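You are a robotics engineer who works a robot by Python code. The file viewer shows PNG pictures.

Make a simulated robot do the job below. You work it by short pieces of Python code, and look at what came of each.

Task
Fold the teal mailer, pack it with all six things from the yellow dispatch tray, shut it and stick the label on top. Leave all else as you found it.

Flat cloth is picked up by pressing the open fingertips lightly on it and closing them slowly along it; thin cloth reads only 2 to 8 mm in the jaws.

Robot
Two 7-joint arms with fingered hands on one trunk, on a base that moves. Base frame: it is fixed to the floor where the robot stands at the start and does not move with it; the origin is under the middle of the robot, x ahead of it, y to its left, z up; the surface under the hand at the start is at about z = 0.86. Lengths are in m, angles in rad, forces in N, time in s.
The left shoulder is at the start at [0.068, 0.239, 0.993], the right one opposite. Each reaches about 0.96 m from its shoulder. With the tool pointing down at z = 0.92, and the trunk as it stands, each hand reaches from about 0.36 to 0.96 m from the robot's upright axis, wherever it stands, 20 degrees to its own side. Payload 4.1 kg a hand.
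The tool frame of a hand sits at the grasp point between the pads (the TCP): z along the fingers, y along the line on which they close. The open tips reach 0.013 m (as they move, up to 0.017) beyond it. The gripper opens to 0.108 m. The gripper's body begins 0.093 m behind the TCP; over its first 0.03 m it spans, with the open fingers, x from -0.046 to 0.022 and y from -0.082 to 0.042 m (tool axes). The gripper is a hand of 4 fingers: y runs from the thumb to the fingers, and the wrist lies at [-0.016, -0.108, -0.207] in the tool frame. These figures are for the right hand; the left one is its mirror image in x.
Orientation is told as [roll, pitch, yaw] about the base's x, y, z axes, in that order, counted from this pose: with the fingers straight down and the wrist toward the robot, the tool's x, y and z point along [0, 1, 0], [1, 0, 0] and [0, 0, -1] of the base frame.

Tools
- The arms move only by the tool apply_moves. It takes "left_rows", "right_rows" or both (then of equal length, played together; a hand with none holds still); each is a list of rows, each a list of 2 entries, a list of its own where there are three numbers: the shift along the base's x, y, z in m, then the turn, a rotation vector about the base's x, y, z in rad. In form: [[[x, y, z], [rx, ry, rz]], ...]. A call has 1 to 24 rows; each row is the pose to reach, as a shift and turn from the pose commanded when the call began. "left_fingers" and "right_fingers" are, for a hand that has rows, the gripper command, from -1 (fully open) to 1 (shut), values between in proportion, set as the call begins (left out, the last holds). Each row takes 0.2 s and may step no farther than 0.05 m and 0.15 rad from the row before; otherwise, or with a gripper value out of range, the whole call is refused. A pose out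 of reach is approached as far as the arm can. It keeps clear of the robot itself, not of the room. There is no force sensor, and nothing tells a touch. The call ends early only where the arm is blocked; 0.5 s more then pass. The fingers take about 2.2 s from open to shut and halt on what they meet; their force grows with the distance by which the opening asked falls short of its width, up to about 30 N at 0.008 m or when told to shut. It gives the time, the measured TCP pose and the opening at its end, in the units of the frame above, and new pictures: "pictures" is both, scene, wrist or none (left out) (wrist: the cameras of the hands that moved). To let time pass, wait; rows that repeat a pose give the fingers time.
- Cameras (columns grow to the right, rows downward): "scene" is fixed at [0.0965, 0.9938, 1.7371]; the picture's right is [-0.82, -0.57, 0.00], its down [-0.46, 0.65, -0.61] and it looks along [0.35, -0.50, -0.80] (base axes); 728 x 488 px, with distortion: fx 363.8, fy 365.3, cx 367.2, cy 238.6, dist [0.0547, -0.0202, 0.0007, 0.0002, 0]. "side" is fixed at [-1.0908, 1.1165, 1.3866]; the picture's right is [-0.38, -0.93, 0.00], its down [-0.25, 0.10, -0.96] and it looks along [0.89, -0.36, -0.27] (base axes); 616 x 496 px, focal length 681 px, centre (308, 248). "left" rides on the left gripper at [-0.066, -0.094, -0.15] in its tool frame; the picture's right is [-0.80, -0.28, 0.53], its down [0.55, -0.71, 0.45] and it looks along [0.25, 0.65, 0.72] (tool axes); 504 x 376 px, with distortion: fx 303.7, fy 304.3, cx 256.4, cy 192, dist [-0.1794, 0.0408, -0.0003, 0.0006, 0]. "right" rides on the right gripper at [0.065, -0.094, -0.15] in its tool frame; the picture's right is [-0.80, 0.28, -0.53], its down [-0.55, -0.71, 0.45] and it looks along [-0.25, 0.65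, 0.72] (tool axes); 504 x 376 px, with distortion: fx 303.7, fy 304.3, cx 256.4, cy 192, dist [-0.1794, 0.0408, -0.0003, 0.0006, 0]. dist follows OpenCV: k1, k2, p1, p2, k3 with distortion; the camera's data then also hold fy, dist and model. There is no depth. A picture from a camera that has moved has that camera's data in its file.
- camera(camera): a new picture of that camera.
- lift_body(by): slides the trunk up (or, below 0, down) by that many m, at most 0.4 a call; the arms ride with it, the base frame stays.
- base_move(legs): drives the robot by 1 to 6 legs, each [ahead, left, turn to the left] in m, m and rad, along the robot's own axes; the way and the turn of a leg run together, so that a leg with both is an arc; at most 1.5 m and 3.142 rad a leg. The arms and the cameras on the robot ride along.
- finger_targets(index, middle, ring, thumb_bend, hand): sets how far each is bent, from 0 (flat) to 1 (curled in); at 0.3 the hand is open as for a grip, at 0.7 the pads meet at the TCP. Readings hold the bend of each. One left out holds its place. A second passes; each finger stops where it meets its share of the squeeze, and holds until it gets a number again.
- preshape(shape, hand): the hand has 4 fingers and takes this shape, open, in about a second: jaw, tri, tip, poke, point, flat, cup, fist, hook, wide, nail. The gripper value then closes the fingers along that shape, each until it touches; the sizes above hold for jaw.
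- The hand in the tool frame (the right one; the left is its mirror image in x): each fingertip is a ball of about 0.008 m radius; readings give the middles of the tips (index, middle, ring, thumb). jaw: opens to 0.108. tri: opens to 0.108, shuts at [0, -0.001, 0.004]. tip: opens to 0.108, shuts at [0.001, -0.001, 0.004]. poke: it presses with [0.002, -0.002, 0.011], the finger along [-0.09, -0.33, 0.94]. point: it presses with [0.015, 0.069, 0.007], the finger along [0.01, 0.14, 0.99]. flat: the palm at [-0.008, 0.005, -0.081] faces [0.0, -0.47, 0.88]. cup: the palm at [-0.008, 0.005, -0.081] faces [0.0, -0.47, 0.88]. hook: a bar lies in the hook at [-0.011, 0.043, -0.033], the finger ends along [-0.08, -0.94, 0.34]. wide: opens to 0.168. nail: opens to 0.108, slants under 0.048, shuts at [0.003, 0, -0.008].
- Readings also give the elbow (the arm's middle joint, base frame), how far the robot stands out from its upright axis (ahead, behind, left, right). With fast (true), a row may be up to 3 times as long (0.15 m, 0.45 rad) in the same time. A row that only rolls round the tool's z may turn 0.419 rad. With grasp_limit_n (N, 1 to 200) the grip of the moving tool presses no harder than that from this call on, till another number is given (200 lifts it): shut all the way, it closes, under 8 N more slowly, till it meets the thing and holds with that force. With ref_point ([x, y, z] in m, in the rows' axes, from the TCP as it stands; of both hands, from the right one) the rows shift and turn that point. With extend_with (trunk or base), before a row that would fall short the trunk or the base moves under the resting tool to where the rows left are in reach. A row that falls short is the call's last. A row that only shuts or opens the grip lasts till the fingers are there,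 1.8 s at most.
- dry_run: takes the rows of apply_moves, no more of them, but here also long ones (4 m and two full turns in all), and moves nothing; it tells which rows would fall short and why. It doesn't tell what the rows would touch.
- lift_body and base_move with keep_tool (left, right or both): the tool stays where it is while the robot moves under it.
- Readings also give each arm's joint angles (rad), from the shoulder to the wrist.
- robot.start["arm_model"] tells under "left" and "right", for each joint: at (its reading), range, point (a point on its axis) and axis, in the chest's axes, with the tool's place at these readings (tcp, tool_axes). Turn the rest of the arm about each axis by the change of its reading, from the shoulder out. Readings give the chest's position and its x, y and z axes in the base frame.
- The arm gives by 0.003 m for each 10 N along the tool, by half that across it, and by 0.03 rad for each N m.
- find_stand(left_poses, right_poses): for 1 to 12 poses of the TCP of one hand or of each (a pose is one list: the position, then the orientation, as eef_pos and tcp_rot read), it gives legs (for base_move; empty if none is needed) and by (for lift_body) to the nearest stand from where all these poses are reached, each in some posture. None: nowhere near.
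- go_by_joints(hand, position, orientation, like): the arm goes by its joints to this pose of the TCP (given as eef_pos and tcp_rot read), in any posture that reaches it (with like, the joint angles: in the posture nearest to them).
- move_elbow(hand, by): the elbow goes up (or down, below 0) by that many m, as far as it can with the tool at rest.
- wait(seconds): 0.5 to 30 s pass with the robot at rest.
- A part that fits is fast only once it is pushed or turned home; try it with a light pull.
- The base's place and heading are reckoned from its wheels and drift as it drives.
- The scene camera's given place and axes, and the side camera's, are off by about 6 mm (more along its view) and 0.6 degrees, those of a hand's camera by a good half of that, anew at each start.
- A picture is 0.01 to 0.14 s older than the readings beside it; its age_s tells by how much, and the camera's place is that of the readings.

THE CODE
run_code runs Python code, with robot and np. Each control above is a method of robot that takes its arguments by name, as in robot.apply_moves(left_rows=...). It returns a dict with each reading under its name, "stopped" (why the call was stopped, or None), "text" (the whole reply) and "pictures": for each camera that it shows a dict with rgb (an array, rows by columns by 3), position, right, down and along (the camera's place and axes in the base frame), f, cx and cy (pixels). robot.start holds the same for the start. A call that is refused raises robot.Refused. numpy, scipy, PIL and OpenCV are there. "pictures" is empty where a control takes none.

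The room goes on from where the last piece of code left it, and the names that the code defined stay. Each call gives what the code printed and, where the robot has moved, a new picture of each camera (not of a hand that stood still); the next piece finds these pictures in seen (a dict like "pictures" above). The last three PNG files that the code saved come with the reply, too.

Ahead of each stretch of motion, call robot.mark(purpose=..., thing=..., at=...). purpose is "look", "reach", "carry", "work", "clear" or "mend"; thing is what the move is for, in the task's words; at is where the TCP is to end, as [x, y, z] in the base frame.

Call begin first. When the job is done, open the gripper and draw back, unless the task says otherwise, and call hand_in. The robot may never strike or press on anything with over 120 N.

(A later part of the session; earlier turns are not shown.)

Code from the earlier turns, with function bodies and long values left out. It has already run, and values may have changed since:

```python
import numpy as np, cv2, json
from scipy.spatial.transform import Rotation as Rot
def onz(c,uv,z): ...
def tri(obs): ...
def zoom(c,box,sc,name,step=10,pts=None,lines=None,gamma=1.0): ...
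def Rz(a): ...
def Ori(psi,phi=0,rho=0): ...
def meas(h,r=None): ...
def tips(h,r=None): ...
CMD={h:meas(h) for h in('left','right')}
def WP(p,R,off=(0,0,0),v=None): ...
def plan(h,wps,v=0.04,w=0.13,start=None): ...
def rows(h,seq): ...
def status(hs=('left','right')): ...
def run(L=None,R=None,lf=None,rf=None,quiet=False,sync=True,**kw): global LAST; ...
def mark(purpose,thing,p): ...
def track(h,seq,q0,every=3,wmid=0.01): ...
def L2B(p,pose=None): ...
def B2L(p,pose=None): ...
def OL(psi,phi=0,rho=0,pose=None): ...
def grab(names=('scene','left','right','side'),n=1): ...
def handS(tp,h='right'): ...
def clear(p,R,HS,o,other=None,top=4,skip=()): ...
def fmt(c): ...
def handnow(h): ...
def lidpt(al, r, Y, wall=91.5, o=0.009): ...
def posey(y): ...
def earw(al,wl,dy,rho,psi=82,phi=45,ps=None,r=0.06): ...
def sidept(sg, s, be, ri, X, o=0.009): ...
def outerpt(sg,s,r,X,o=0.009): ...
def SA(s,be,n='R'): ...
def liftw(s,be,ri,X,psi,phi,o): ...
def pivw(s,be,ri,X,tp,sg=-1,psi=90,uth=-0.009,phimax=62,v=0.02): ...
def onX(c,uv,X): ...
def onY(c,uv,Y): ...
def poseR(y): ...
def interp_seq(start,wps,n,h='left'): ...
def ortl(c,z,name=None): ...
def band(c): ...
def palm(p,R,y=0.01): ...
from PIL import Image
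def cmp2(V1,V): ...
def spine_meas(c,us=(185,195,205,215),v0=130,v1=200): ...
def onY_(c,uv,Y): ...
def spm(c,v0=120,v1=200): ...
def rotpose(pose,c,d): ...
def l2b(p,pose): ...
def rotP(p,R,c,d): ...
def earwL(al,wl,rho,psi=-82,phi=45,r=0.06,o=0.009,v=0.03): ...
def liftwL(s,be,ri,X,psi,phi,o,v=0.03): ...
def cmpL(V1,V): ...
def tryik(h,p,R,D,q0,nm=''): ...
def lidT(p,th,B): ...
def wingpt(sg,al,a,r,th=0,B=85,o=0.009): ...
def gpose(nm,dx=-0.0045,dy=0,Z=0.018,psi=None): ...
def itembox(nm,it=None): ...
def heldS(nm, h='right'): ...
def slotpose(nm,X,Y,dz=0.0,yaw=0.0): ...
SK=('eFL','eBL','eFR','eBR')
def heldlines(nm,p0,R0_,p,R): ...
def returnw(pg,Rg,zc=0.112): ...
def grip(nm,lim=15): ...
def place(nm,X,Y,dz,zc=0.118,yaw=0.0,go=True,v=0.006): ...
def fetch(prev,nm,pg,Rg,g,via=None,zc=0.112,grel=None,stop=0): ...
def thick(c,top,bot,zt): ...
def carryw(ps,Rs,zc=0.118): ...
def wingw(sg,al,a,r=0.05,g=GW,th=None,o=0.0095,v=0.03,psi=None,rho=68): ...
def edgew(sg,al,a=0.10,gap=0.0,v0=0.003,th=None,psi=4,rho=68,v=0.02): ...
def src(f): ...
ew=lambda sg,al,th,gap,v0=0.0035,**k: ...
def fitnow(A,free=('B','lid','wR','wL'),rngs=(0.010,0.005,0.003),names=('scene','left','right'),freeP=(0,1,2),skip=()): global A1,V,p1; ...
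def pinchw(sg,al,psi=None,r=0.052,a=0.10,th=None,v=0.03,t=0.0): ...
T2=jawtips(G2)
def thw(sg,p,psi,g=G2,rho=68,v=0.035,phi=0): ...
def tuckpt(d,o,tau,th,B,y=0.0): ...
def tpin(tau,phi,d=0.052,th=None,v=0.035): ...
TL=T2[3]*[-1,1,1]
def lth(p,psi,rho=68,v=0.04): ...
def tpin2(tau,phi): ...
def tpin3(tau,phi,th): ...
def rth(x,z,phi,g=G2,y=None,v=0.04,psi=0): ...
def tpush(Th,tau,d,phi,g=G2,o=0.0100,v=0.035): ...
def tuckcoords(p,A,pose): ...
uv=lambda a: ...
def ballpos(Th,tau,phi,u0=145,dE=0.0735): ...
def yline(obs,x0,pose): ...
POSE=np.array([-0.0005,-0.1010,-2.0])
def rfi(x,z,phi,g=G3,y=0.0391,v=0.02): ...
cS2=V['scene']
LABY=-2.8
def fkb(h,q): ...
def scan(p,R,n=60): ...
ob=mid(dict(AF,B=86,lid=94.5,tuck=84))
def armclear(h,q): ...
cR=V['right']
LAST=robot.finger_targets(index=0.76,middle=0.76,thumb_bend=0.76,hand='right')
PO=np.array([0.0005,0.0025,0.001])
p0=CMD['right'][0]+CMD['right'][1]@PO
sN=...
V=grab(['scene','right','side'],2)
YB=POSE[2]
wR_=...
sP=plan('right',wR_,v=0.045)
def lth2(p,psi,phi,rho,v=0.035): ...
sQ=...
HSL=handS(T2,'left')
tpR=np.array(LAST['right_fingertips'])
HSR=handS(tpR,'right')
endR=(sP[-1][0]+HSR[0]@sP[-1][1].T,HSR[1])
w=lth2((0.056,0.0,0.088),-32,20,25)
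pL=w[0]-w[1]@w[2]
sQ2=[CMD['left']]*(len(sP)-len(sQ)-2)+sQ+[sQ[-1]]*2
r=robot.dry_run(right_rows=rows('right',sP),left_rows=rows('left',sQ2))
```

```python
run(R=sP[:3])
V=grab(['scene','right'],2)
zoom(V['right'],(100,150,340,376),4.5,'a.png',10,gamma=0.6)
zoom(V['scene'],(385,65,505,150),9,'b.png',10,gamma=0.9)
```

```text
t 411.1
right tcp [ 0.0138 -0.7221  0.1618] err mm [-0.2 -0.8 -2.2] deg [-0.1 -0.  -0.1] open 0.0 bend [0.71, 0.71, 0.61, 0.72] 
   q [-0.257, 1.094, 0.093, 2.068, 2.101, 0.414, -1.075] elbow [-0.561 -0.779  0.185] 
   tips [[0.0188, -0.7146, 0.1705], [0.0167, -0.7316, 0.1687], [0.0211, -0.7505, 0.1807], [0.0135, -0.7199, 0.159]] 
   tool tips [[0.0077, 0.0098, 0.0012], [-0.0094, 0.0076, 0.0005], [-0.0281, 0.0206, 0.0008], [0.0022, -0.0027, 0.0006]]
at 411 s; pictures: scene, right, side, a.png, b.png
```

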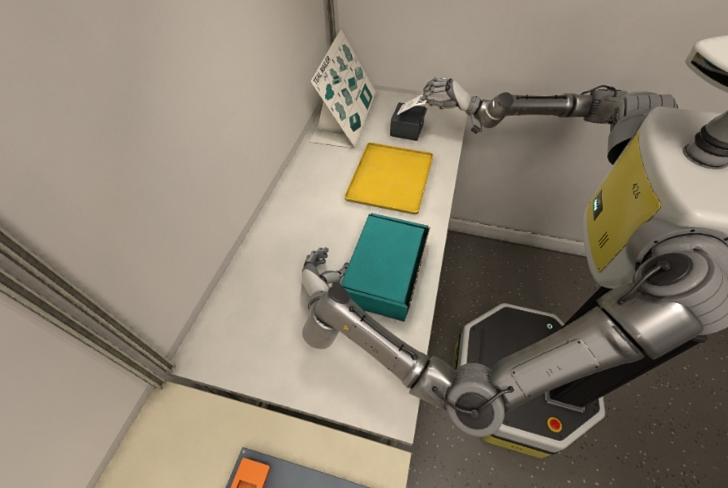

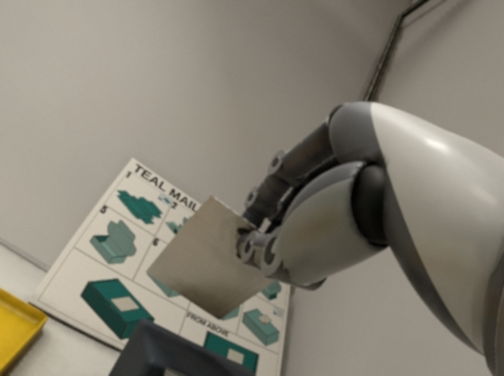

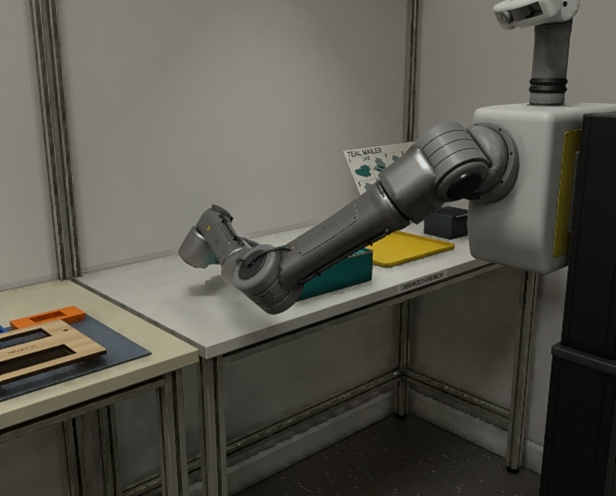

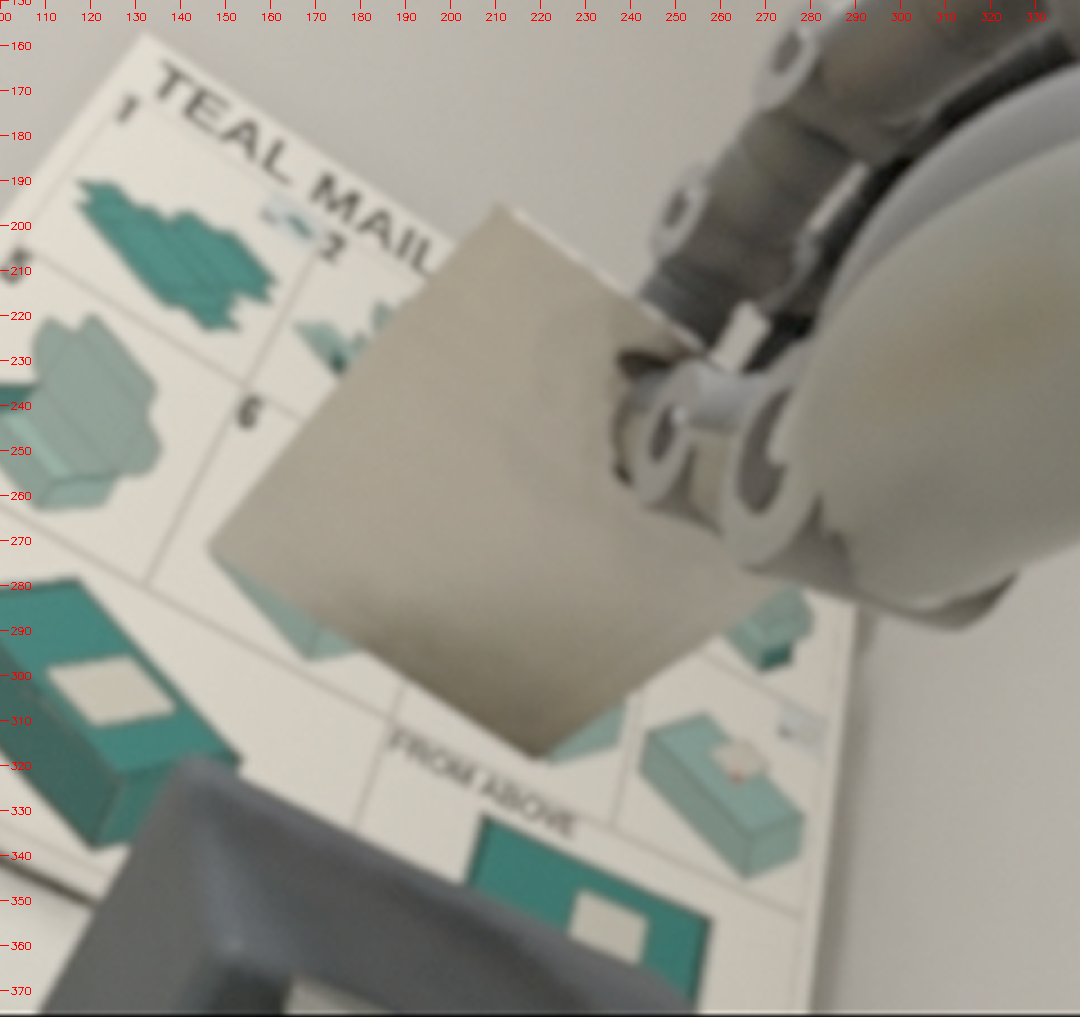

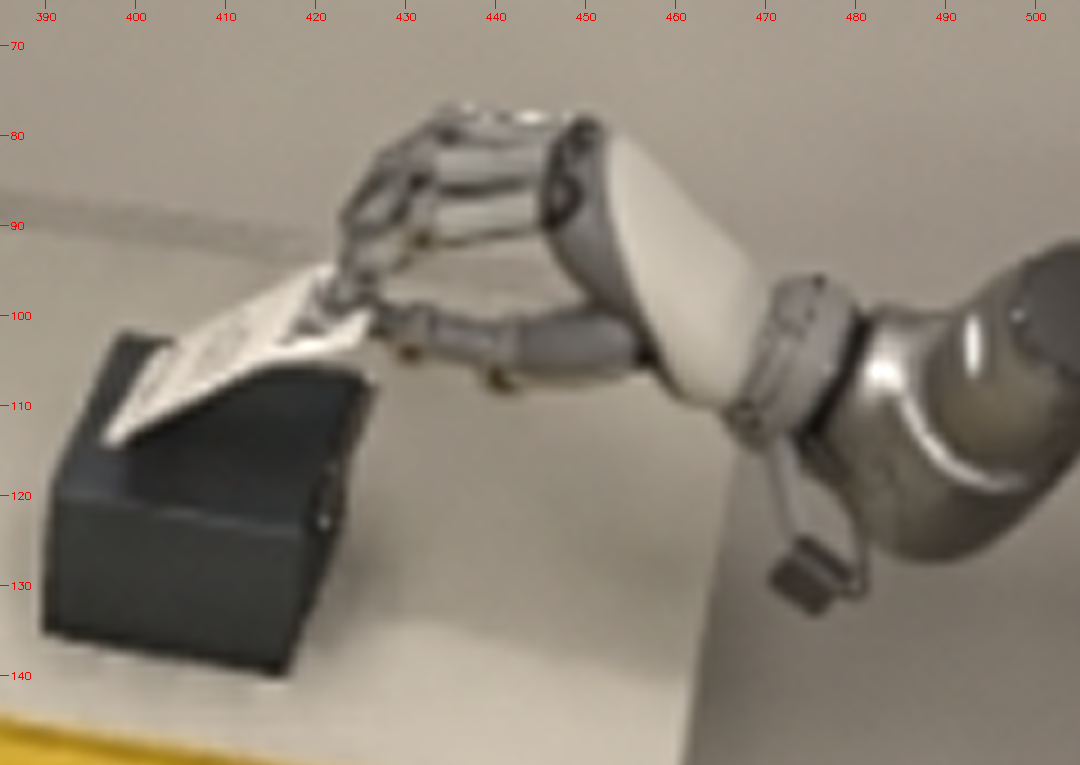

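```python
V=grab(['scene','right'],6); cH=V['right']
fl=tri([(cH,(146,271.5)),(V['scene'],(396.7,114.3))]); nl=tri([(cH,(211.5,195.3)),(V['scene'],(425,102.5))]); print(fl,nl)
p,R=meas('right'); print('tool far-left',((fl[0]-p)@R).round(4),'near-left',((nl[0]-p)@R).round(4),'len',np.linalg.norm(fl[0]-nl[0]))
zoom(cH,(60,260,300,376),4.8,'a.png',10,gamma=0.8)
zoom(V['scene'],(305,25,385,155),8,'b.png',10,gamma=0.9)
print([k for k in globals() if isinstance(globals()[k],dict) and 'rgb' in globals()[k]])
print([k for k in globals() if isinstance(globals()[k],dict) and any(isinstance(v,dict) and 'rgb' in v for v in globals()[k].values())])
```

```text
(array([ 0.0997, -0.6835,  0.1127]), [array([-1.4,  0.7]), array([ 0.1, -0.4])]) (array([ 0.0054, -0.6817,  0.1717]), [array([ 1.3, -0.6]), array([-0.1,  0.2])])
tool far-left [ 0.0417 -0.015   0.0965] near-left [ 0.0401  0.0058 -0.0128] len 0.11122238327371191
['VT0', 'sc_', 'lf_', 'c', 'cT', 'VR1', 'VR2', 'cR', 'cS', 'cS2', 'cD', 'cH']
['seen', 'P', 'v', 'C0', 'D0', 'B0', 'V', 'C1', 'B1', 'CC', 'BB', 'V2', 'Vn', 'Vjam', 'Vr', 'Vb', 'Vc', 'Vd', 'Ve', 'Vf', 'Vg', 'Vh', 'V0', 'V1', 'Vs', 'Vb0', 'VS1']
at 411 s; pictures: a.png, b.png
```

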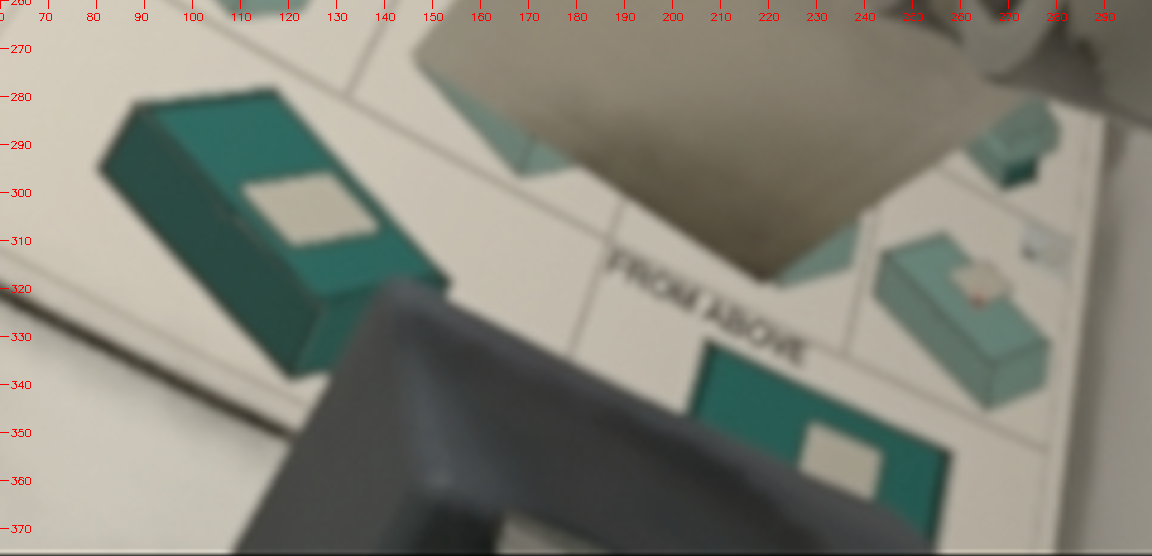

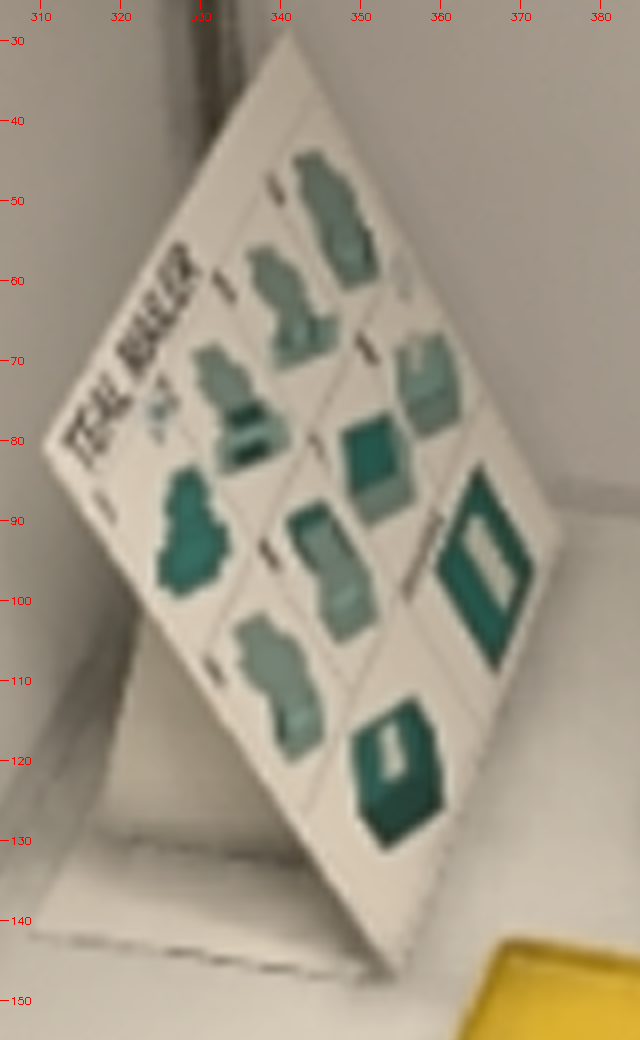

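```python
def hom(src_,pts_):
    dst=np.float32([[-0.085,0.1325],[0.085,0.1325],[0.085,-0.1325],[-0.085,-0.1325]])
    H=cv2.getPerspectiveTransform(np.float32(src_),dst); Q=cv2.perspectiveTransform(np.float32([pts_]),H)[0]
    print(Q.round(3).tolist(),'centre',Q.mean(0).round(3))
hom([(89,281.5),(117,278.3),(153.5,318.5),(126.5,322)],[(109.8,298.6),(129,296),(139,307.6),(121.5,311.2)])
hom([(367,109.3),(359.3,95.5),(365,83),(371.8,96.5)],[(368.3,101),(362.7,93),(364.5,89.3),(369.7,97.5)])
# rectify the top view from the scene picture
H=cv2.getPerspectiveTransform(np.float32([(367,109.3),(359.3,95.5),(365,83),(371.8,96.5)]),np.float32([(100,440),(100,100),(630,100),(630,440)]))
Image.fromarray(cv2.warpPerspective(np.asarray(V['scene']['rgb']),H,(730,540),flags=cv2.INTER_CUBIC)).save('a.png')
H=cv2.getPerspectiveTransform(np.float32([(89,281.5),(117,278.3),(153.5,318.5),(126.5,322)]),np.float32([(100,440),(100,100),(630,100),(630,440)]))
Image.fromarray(cv2.warpPerspective(np.asarray(cH['rgb']),H,(730,640),flags=cv2.INTER_CUBIC)).save('b.png')
```

```text
[[-0.057999998331069946, 0.01899999938905239], [0.06199999898672104, 0.019999999552965164], [0.05900000035762787, -0.0560000017285347], [-0.05700000002980232, -0.06400000303983688]] centre [ 0.002 -0.02 ]
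[[-0.05900000035762787, 0.007000000216066837], [0.057999998331069946, 0.035999998450279236], [0.0560000017285347, -0.04600000008940697], [-0.05900000035762787, -0.06800000369548798]] centre [-0.001 -0.018]
at 411 s; pictures: a.png, b.png
```

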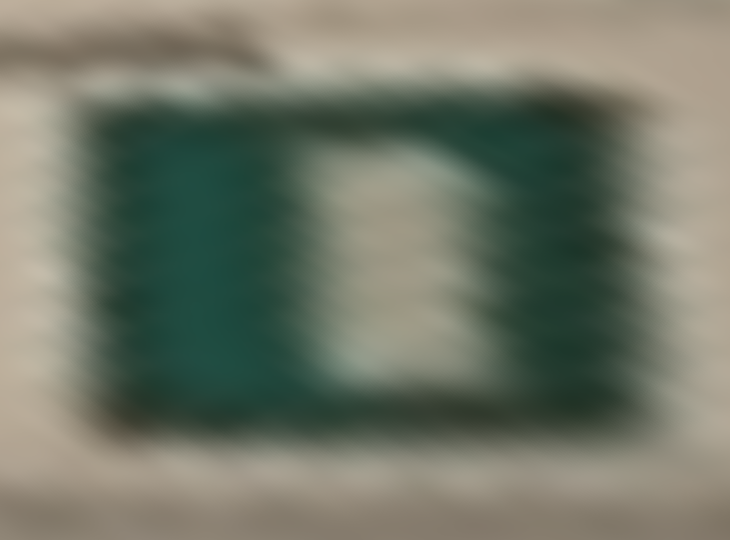

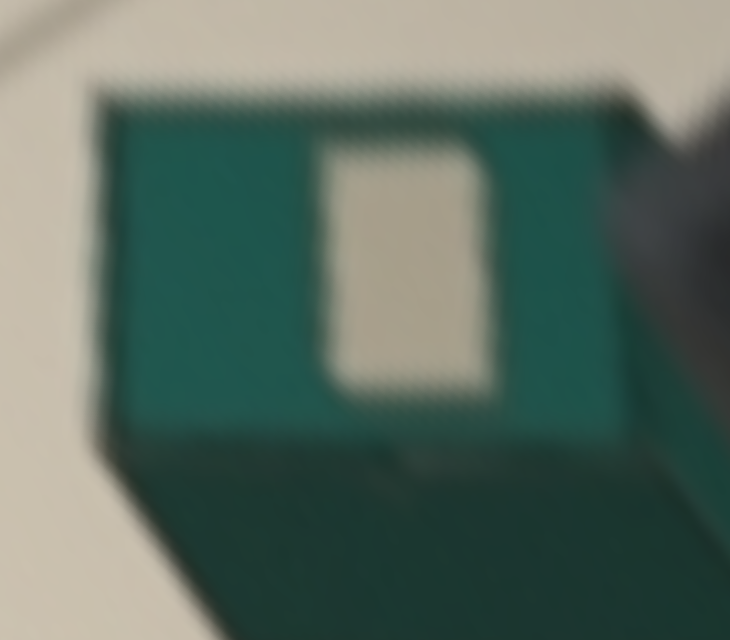

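```python
YL=-0.0215
wR_=[WP((0.018,-0.66,0.172),Ori(0,72),v=0.035),WP((0.022,-0.45,0.175),Ori(2,73)),WP((0.002,-0.27,0.172),Ori(0,71)),WP((-0.015,-0.160,0.162),Ori(YB,68),v=0.038),WP(L2B((-0.020,YL-0.001,0.152)),Ori(YB-0.5,66),v=0.02)]
sP=plan('right',wR_,v=0.045); print(len(sP))
sQ=plan('left',[lth2((0.120,0.042,0.065),-18,2,65),lth2((0.120,0.035,0.105),-27,9,50),lth2((0.092,0.005,0.125),-42,20,25)],w=0.13); print(len(sQ))
sQ2=[CMD['left']]*(len(sP)-len(sQ)-1)+sQ+[sQ[-1]]
endR=(sP[-1][0]+HSR[0]@sP[-1][1].T,HSR[1])
print(min(clear(p,R,HSL,ob,other=endR,top=1,skip=SK)[0] for p,R in sQ))
r=robot.dry_run(right_rows=rows('right',sP),left_rows=rows('left',sQ2)); print(r['text'][:100])
if 'every row is in reach' in r['text']:
    mark('carry','label',L2B((-0.034,YL,0.102)))
    run(L=sQ2,R=sP)
    V=grab(['scene','left','right'],3)
    LT=np.array([L2B((x,YL+y,0.080)) for x,y in((0.062,0.04),(0.062,-0.04),(-0.052,-0.04),(-0.052,0.04),(0.062,0.04))])
    zoom(V['right'],(60,150,380,376),3.5,'a.png',10,gamma=0.7,lines=[LT])
    zoom(V['left'],(0,0,504,376),2.3,'b.png',20,gamma=0.7,lines=[LT,np.vstack([ob['lid'],ob['lid'][:1]])])
    zoom(V['scene'],(325,195,465,335),7,'c.png',10,gamma=0.8,lines=[LT])
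```

```text
17
8
(np.float64(0.02159262646269515), 'B', 'thT')
every row is in reach
left fingertips at the last pose, as now bent (base frame): [[0.517, 0.508, 1.
t 415.5
left tcp [ 0.1118 -0.1224  0.1413] err mm [-1.6  0.7  0.1] deg [-0.1  0.1  0.2] open 0.057 bend [0.48, 0.49, 0.49, 0.48] 
   q [0.822, 0.7, -0.557, 1.703, 1.454, -0.941, 0.068] elbow [-0.224  0.237  0.185] 
   tips [[0.1294, -0.1526, 0.1524], [0.1432, -0.1436, 0.1457], [0.1571, -0.1304, 0.1424], [0.0904, -0.0974, 0.125]] 
   tool tips [[-0.0082, 0.0354, 0.0051], [0.0095, 0.0366, 0.0051], [0.0283, 0.0363, 0.0], [0.0047, -0.0363, 0.0023]]
right tcp [-0.0198 -0.1213  0.1516] err mm [ 1.5  1.5 -0.4] deg [-0.2  0.1  0. ] open 0.0 bend [0.71, 0.71, 0.61, 0.72] 
   q [0.326, 0.045, -0.904, 2.152, 1.955, 1.19, -2.238] elbow [-0.374 -0.418 -0.002] 
   tips [[-0.0144, -0.1138, 0.16], [-0.0166, -0.1308, 0.1584], [-0.0119, -0.1497, 0.1702], [-0.0202, -0.1191, 0.1489]] 
   tool tips [[0.0077, 0.0098, 0.0012], [-0.0094, 0.0076, 0.0005], [-0.0281, 0.0206, 0.0008], [0.0022, -0.0027, 0.0006]]
at 416 s; pictures: scene, right, left, side, a.png, b.png, c.png
```

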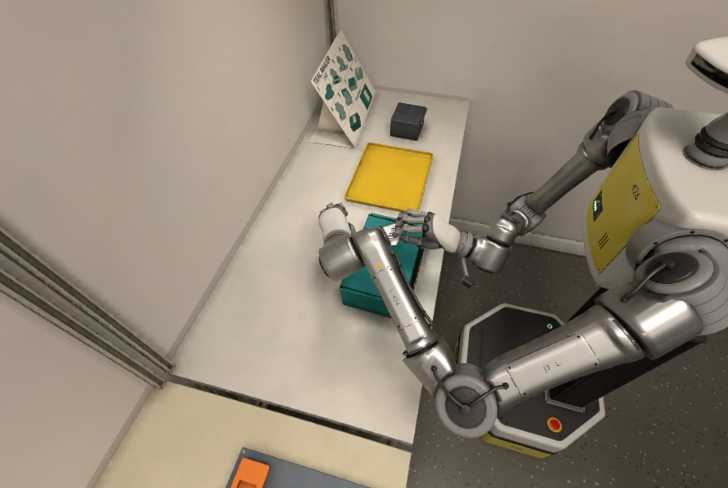

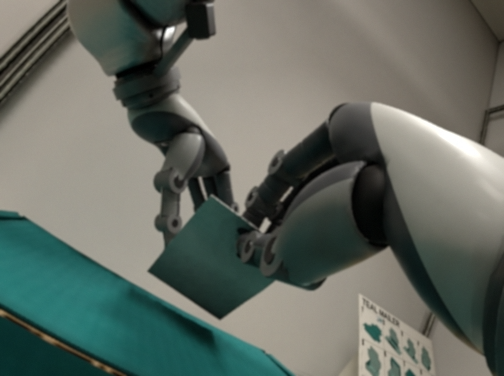

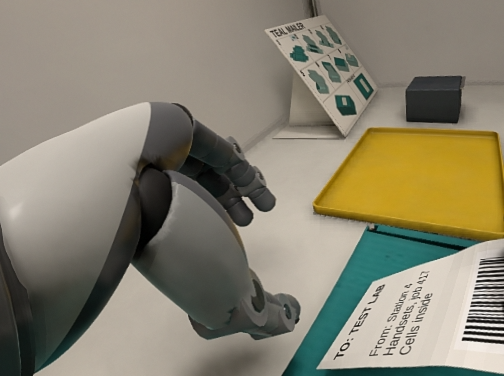

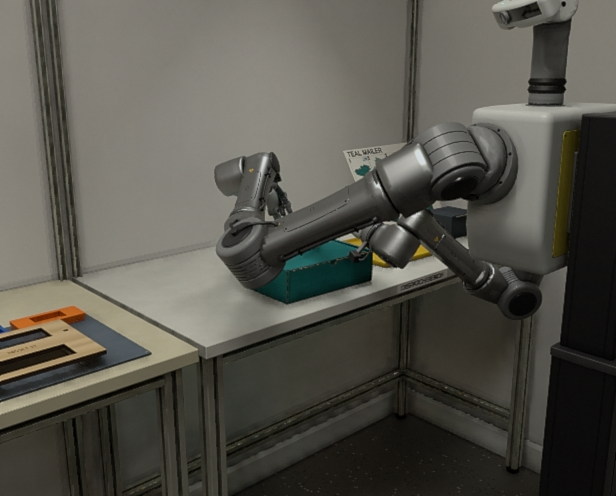

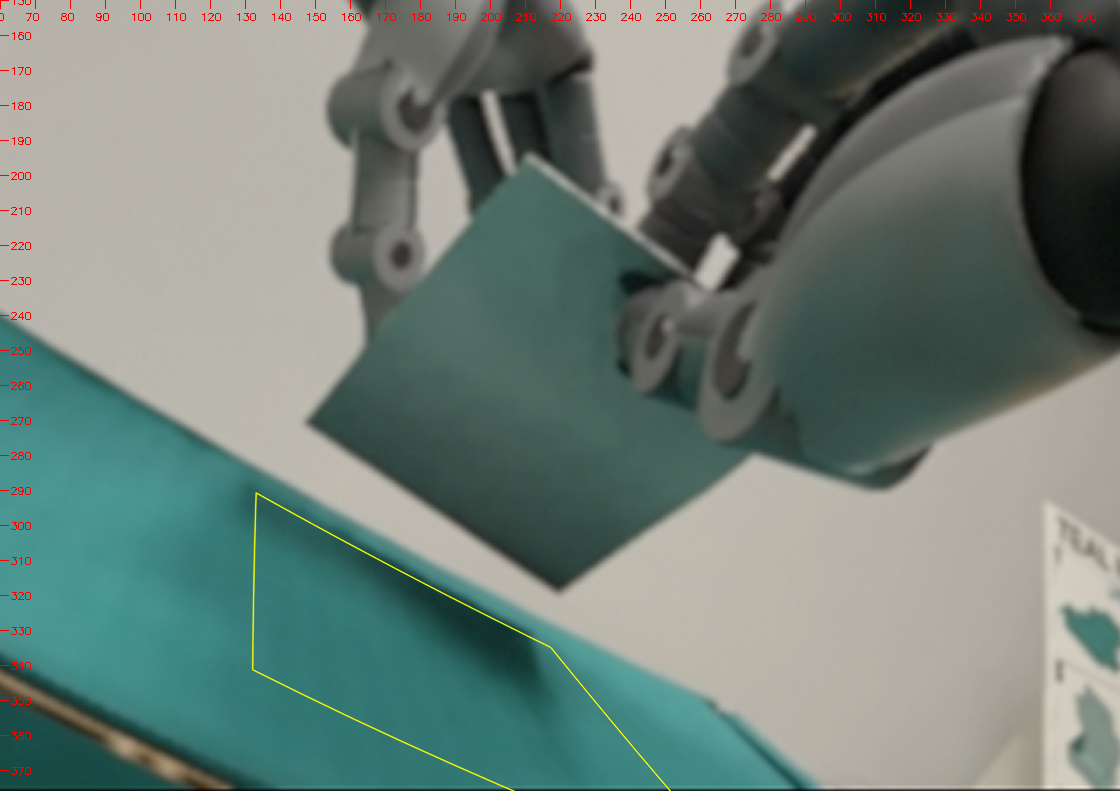

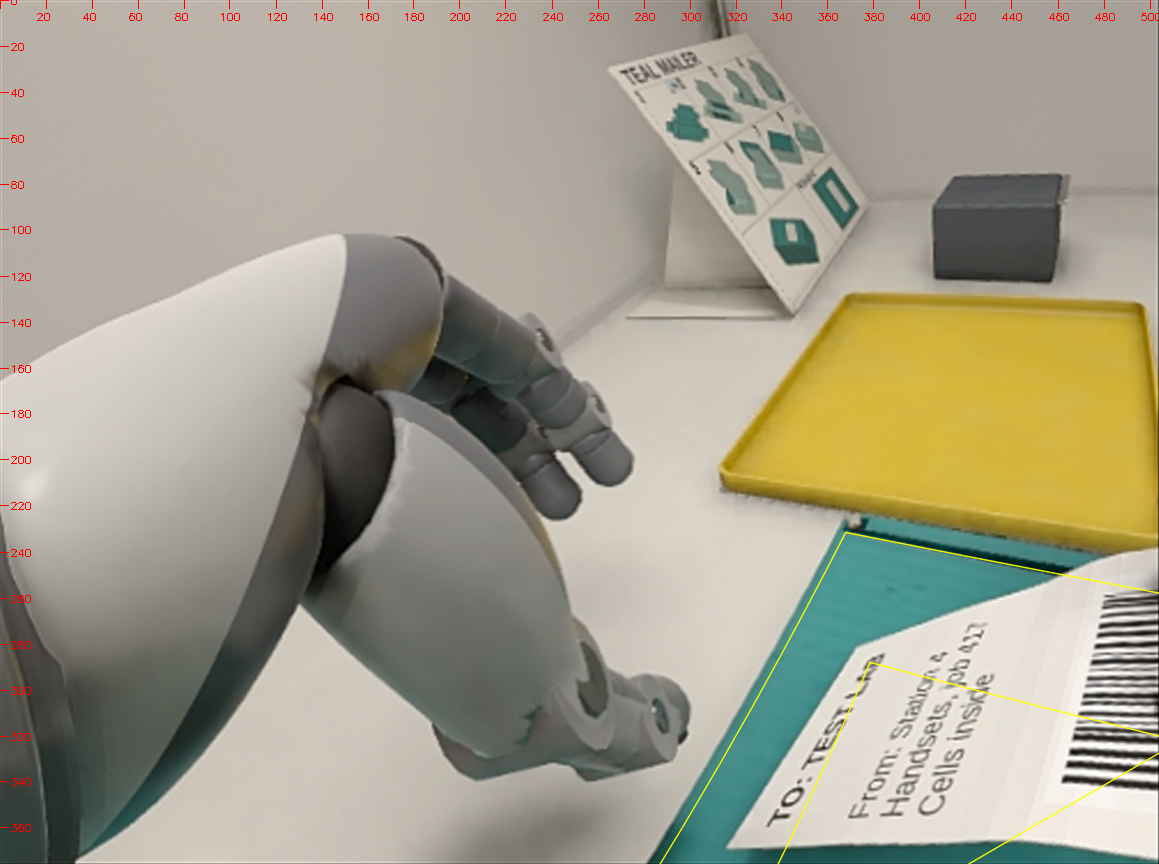

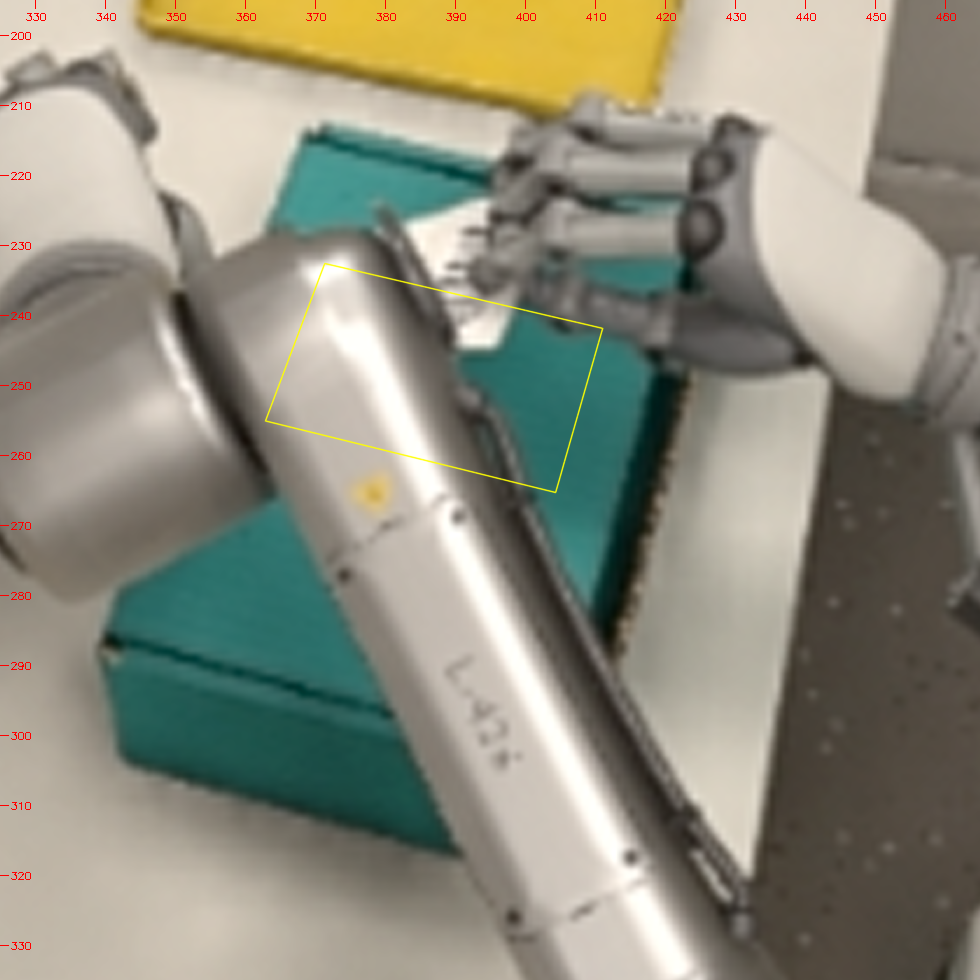

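```python
a=tri([(V['right'],(147.3,270.3)),(V['left'],(316,368.3))]); b=tri([(V['right'],(219.5,319.2)),(V['left'],(372.5,281))])
print(B2L(a[0]).round(4),a[1],B2L(b[0]).round(4),b[1],np.linalg.norm(a[0]-b[0]))
nl=tri([(V['right'],(211.5,195)),(V['scene'],(396,244.5))]); print(B2L(nl[0]).round(4),nl[1])
print('tcp',B2L(meas('right')[0]).round(4))
print('lid back right',B2L(onz(V['left'],(366.5,228),0.080)).round(4),'back edge',B2L(onz(V['left'],(282,374),0.080)).round(4))
```

```text
[0.0699 0.0176 0.0981] [array([-1.5, -0.2]), array([ 1. , -2.1])] [ 0.0643 -0.0568  0.092 ] [array([-0.6,  0.1]), array([ 0.4, -0.7])] 0.07484842311526102
[-0.0249  0.0178  0.1602] [array([-0.2,  0. ]), array([ 0., -0.])]
tcp [-0.0186 -0.021   0.1516]
lid back right [ 0.0915 -0.1238  0.08  ] back edge [0.0923 0.0239 0.08  ]
at 416 s; pictures: none, as the robot has not moved
```

```python
axl=Rz(np.radians(YB))@np.array([0.835,0,-0.55])
def lab(x,z,phi,roll,v=0.012): return WP(L2B((x,YL-0.0015,z)),Rot.from_rotvec(axl*np.radians(roll)).as_matrix()@Ori(YB-0.5,phi),v=v)
sS=plan('right',[lab(-0.022,0.142,66,-3),lab(-0.024,0.132,66,-5),lab(-0.028,0.121,65,-5),lab(-0.031,0.111,63,-4.5),lab(-0.0325,0.1030,61,-4)],w=0.14); print(len(sS))
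for p,R in sS[-2:]: print(B2L(p).round(3),fmt(clear(p,R,HSR,ob,other=handnow('left'),top=4,skip=SK)))
sT=plan('left',[lth2((0.080,-0.008,0.120),-42,20,25,v=0.01),lth2((0.062,-0.018,0.108),-42,20,25,v=0.012)])
sT=[CMD['left']]*(len(sS)-len(sT))+sT if len(sT)<len(sS) else sT
run(L=sT,R=sS)
V=grab(['scene','left','right'],3)
zoom(V['right'],(60,150,380,376),3.5,'a.png',10,gamma=0.7,lines=[LT])
zoom(V['left'],(200,150,504,376),3.5,'b.png',20,gamma=0.7,lines=[LT,np.vstack([ob['lid'],ob['lid'][:1]])])
zoom(V['scene'],(325,195,465,335),7,'c.png',10,gamma=0.8,lines=[LT])
```

```text
5
[-0.031 -0.023  0.111] lid/thT:22 F/thB:23 tuck/thP:24 wR/ringT:80
[-0.032 -0.023  0.103] lid/thT:14 F/thB:17 tuck/thP:17 wR/ringT:75
t 417.7
left tcp [ 0.0823 -0.1444  0.1251] err mm [-0.2  0.7  0.9] deg [-0.1  0.1  0.2] open 0.057 bend [0.48, 0.49, 0.49, 0.48] 
   q [0.771, 0.698, -0.602, 1.812, 1.354, -0.894, 0.168] elbow [-0.239  0.235  0.171] 
   tips [[0.0999, -0.1746, 0.1362], [0.1137, -0.1656, 0.1295], [0.1276, -0.1524, 0.1262], [0.0609, -0.1194, 0.1088]] 
   tool tips [[-0.0082, 0.0354, 0.0051], [0.0095, 0.0366, 0.0051], [0.0283, 0.0363, 0.0], [0.0047, -0.0363, 0.0023]]
right tcp [-0.0326 -0.1226  0.1056] err mm [1.2 0.3 2.6] deg [-0.3  0.  -0. ] open 0.0 bend [0.71, 0.71, 0.61, 0.72] 
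   q [0.284, 0.084, -0.925, 2.143, 2.025, 1.185, -2.264] elbow [-0.391 -0.435 -0.007] 
   tips [[-0.0267, -0.1144, 0.1131], [-0.0285, -0.1316, 0.1126], [-0.0221, -0.1496, 0.1249], [-0.0334, -0.1205, 0.1028]] 
   tool tips [[0.0077, 0.0098, 0.0012], [-0.0094, 0.0076, 0.0005], [-0.0281, 0.0206, 0.0008], [0.0022, -0.0027, 0.0006]]
at 418 s; pictures: scene, right, left, side, a.png, b.png, c.png
```

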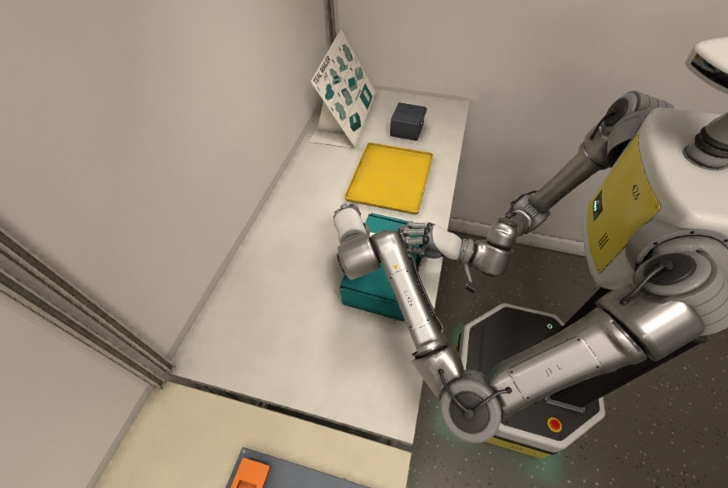

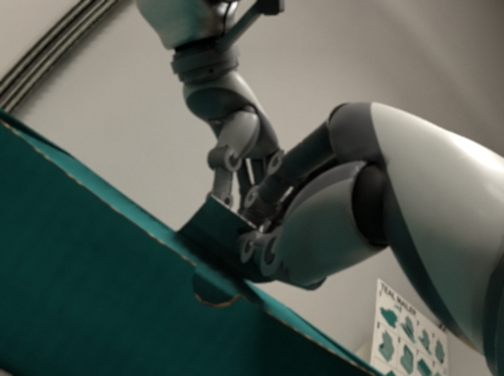

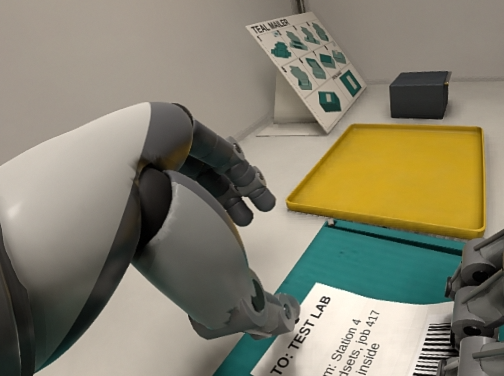

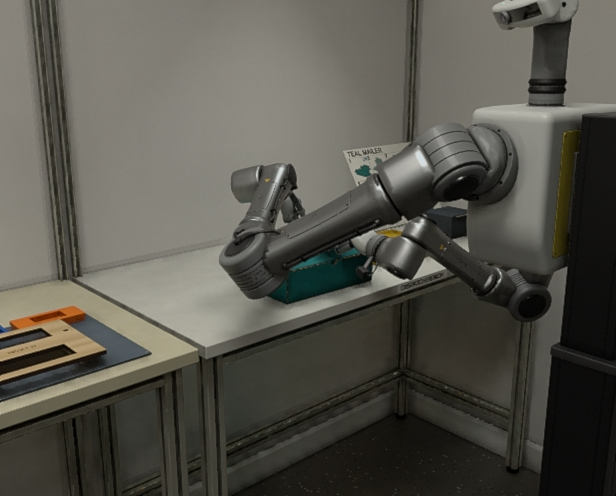

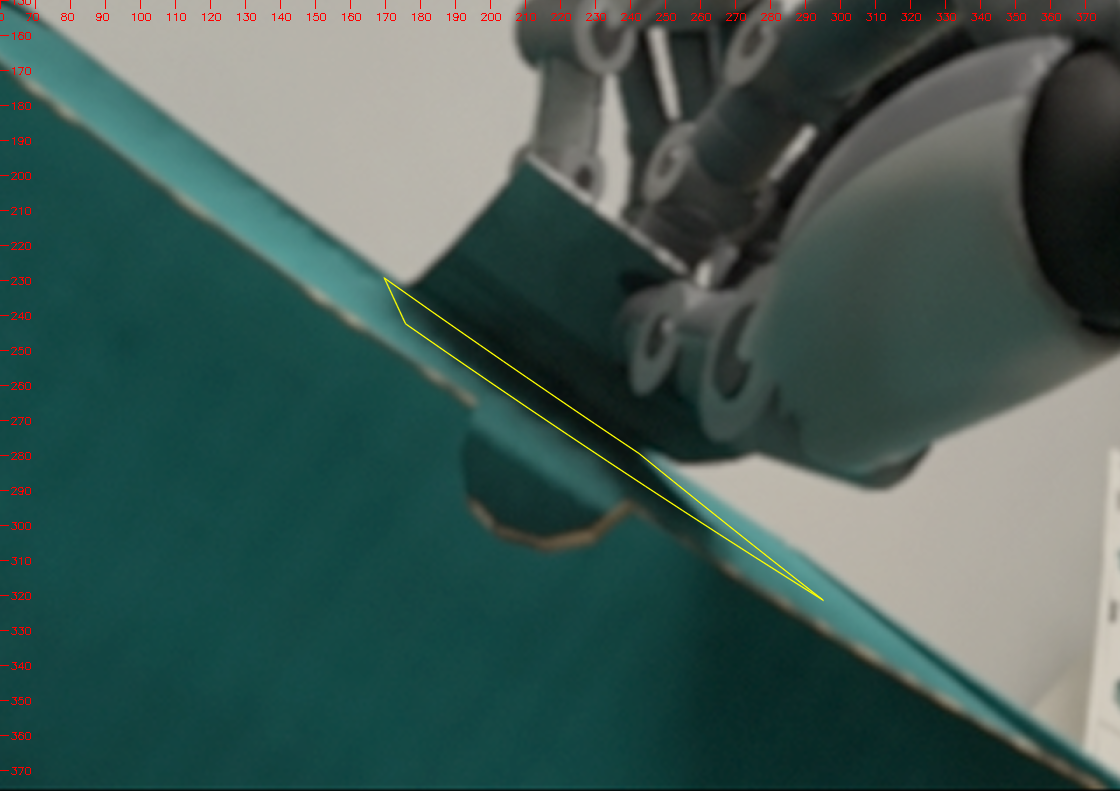

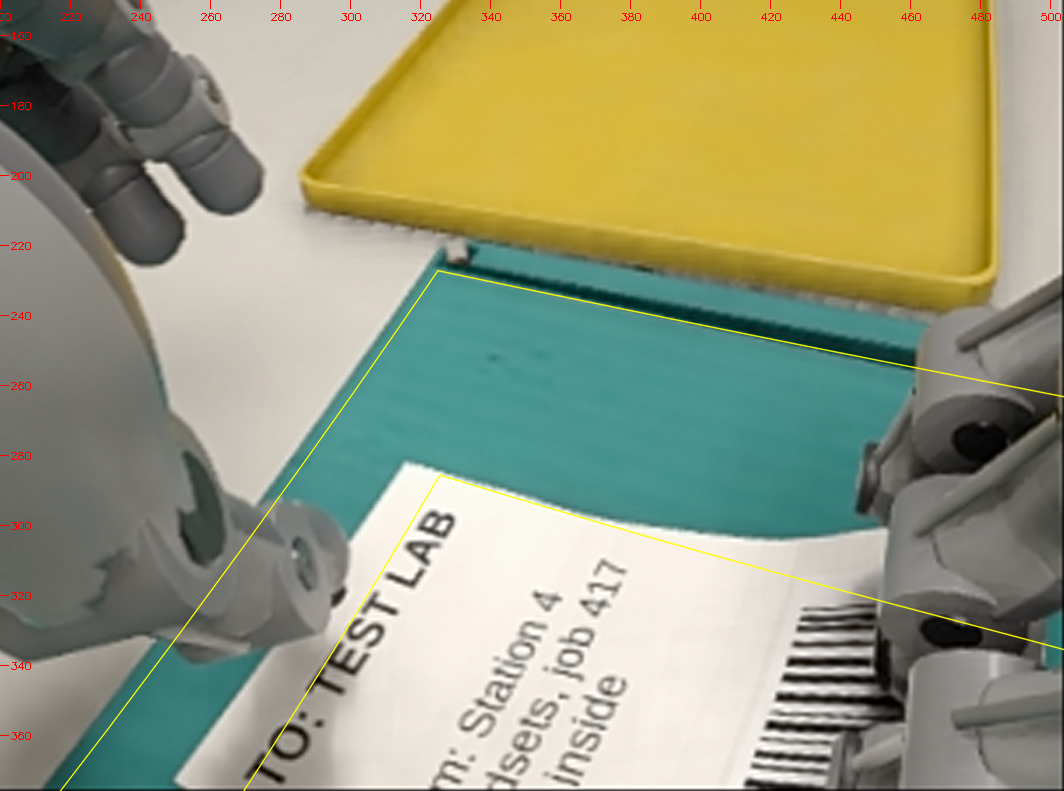

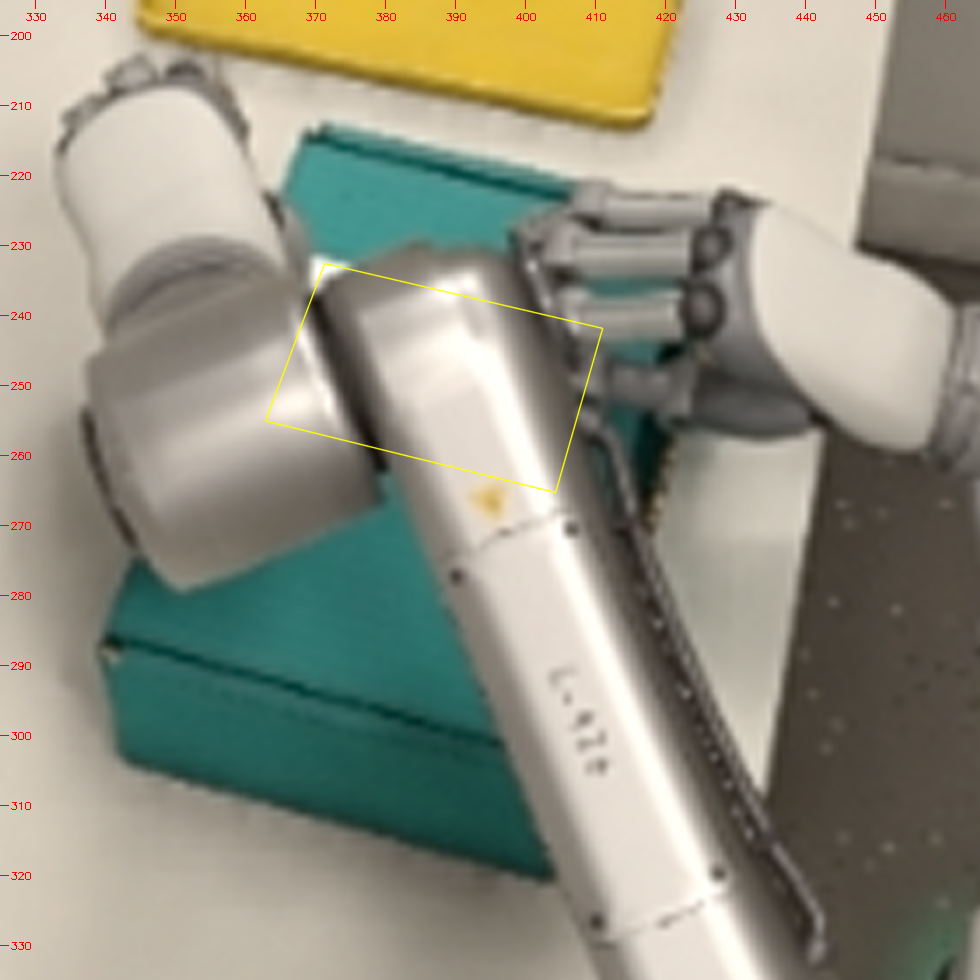

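```python
sT=plan('left',[lth2((0.055,YL,0.096),-42,20,25,v=0.015),lth2((0.053,YL,0.0885),-42,20,25,v=0.01),lth2((0.053,YL,0.0848),-42,20,25,v=0.01)])
mark('work','label',sT[-1][0])
run(L=sT)
V=grab(['left','right'],6)
print(B2L(tips('left')[3]).round(4))
zoom(V['left'],(270,230,504,376),5,'a.png',10,gamma=2.0,lines=[LT])
c=dict(V['right']); c['rgb']=np.clip(np.asarray(c['rgb']).astype(float)*3,0,255).astype(np.uint8)
zoom(c,(160,180,300,300),8,'b.png',10,gamma=0.8)
```

```text
t 418.8
left tcp [ 0.0726 -0.1478  0.1069] err mm [-0.8  0.5  5.9] deg [0.1 0.2 0.1] open 0.0562 bend [0.48, 0.49, 0.49, 0.49] 
   q [0.738, 0.689, -0.62, 1.826, 1.321, -0.874, 0.171] elbow [-0.242  0.238  0.161] 
   tips [[0.0903, -0.1781, 0.1178], [0.104, -0.1691, 0.1112], [0.1179, -0.1558, 0.1079], [0.0503, -0.1247, 0.0913]] 
   tool tips [[-0.0082, 0.0354, 0.0051], [0.0095, 0.0366, 0.0051], [0.0283, 0.0363, 0.0], [0.0027, -0.0355, 0.0029]]
[ 0.0516 -0.0219  0.0913]
at 419 s; pictures: scene, left, side, a.png, b.png
```

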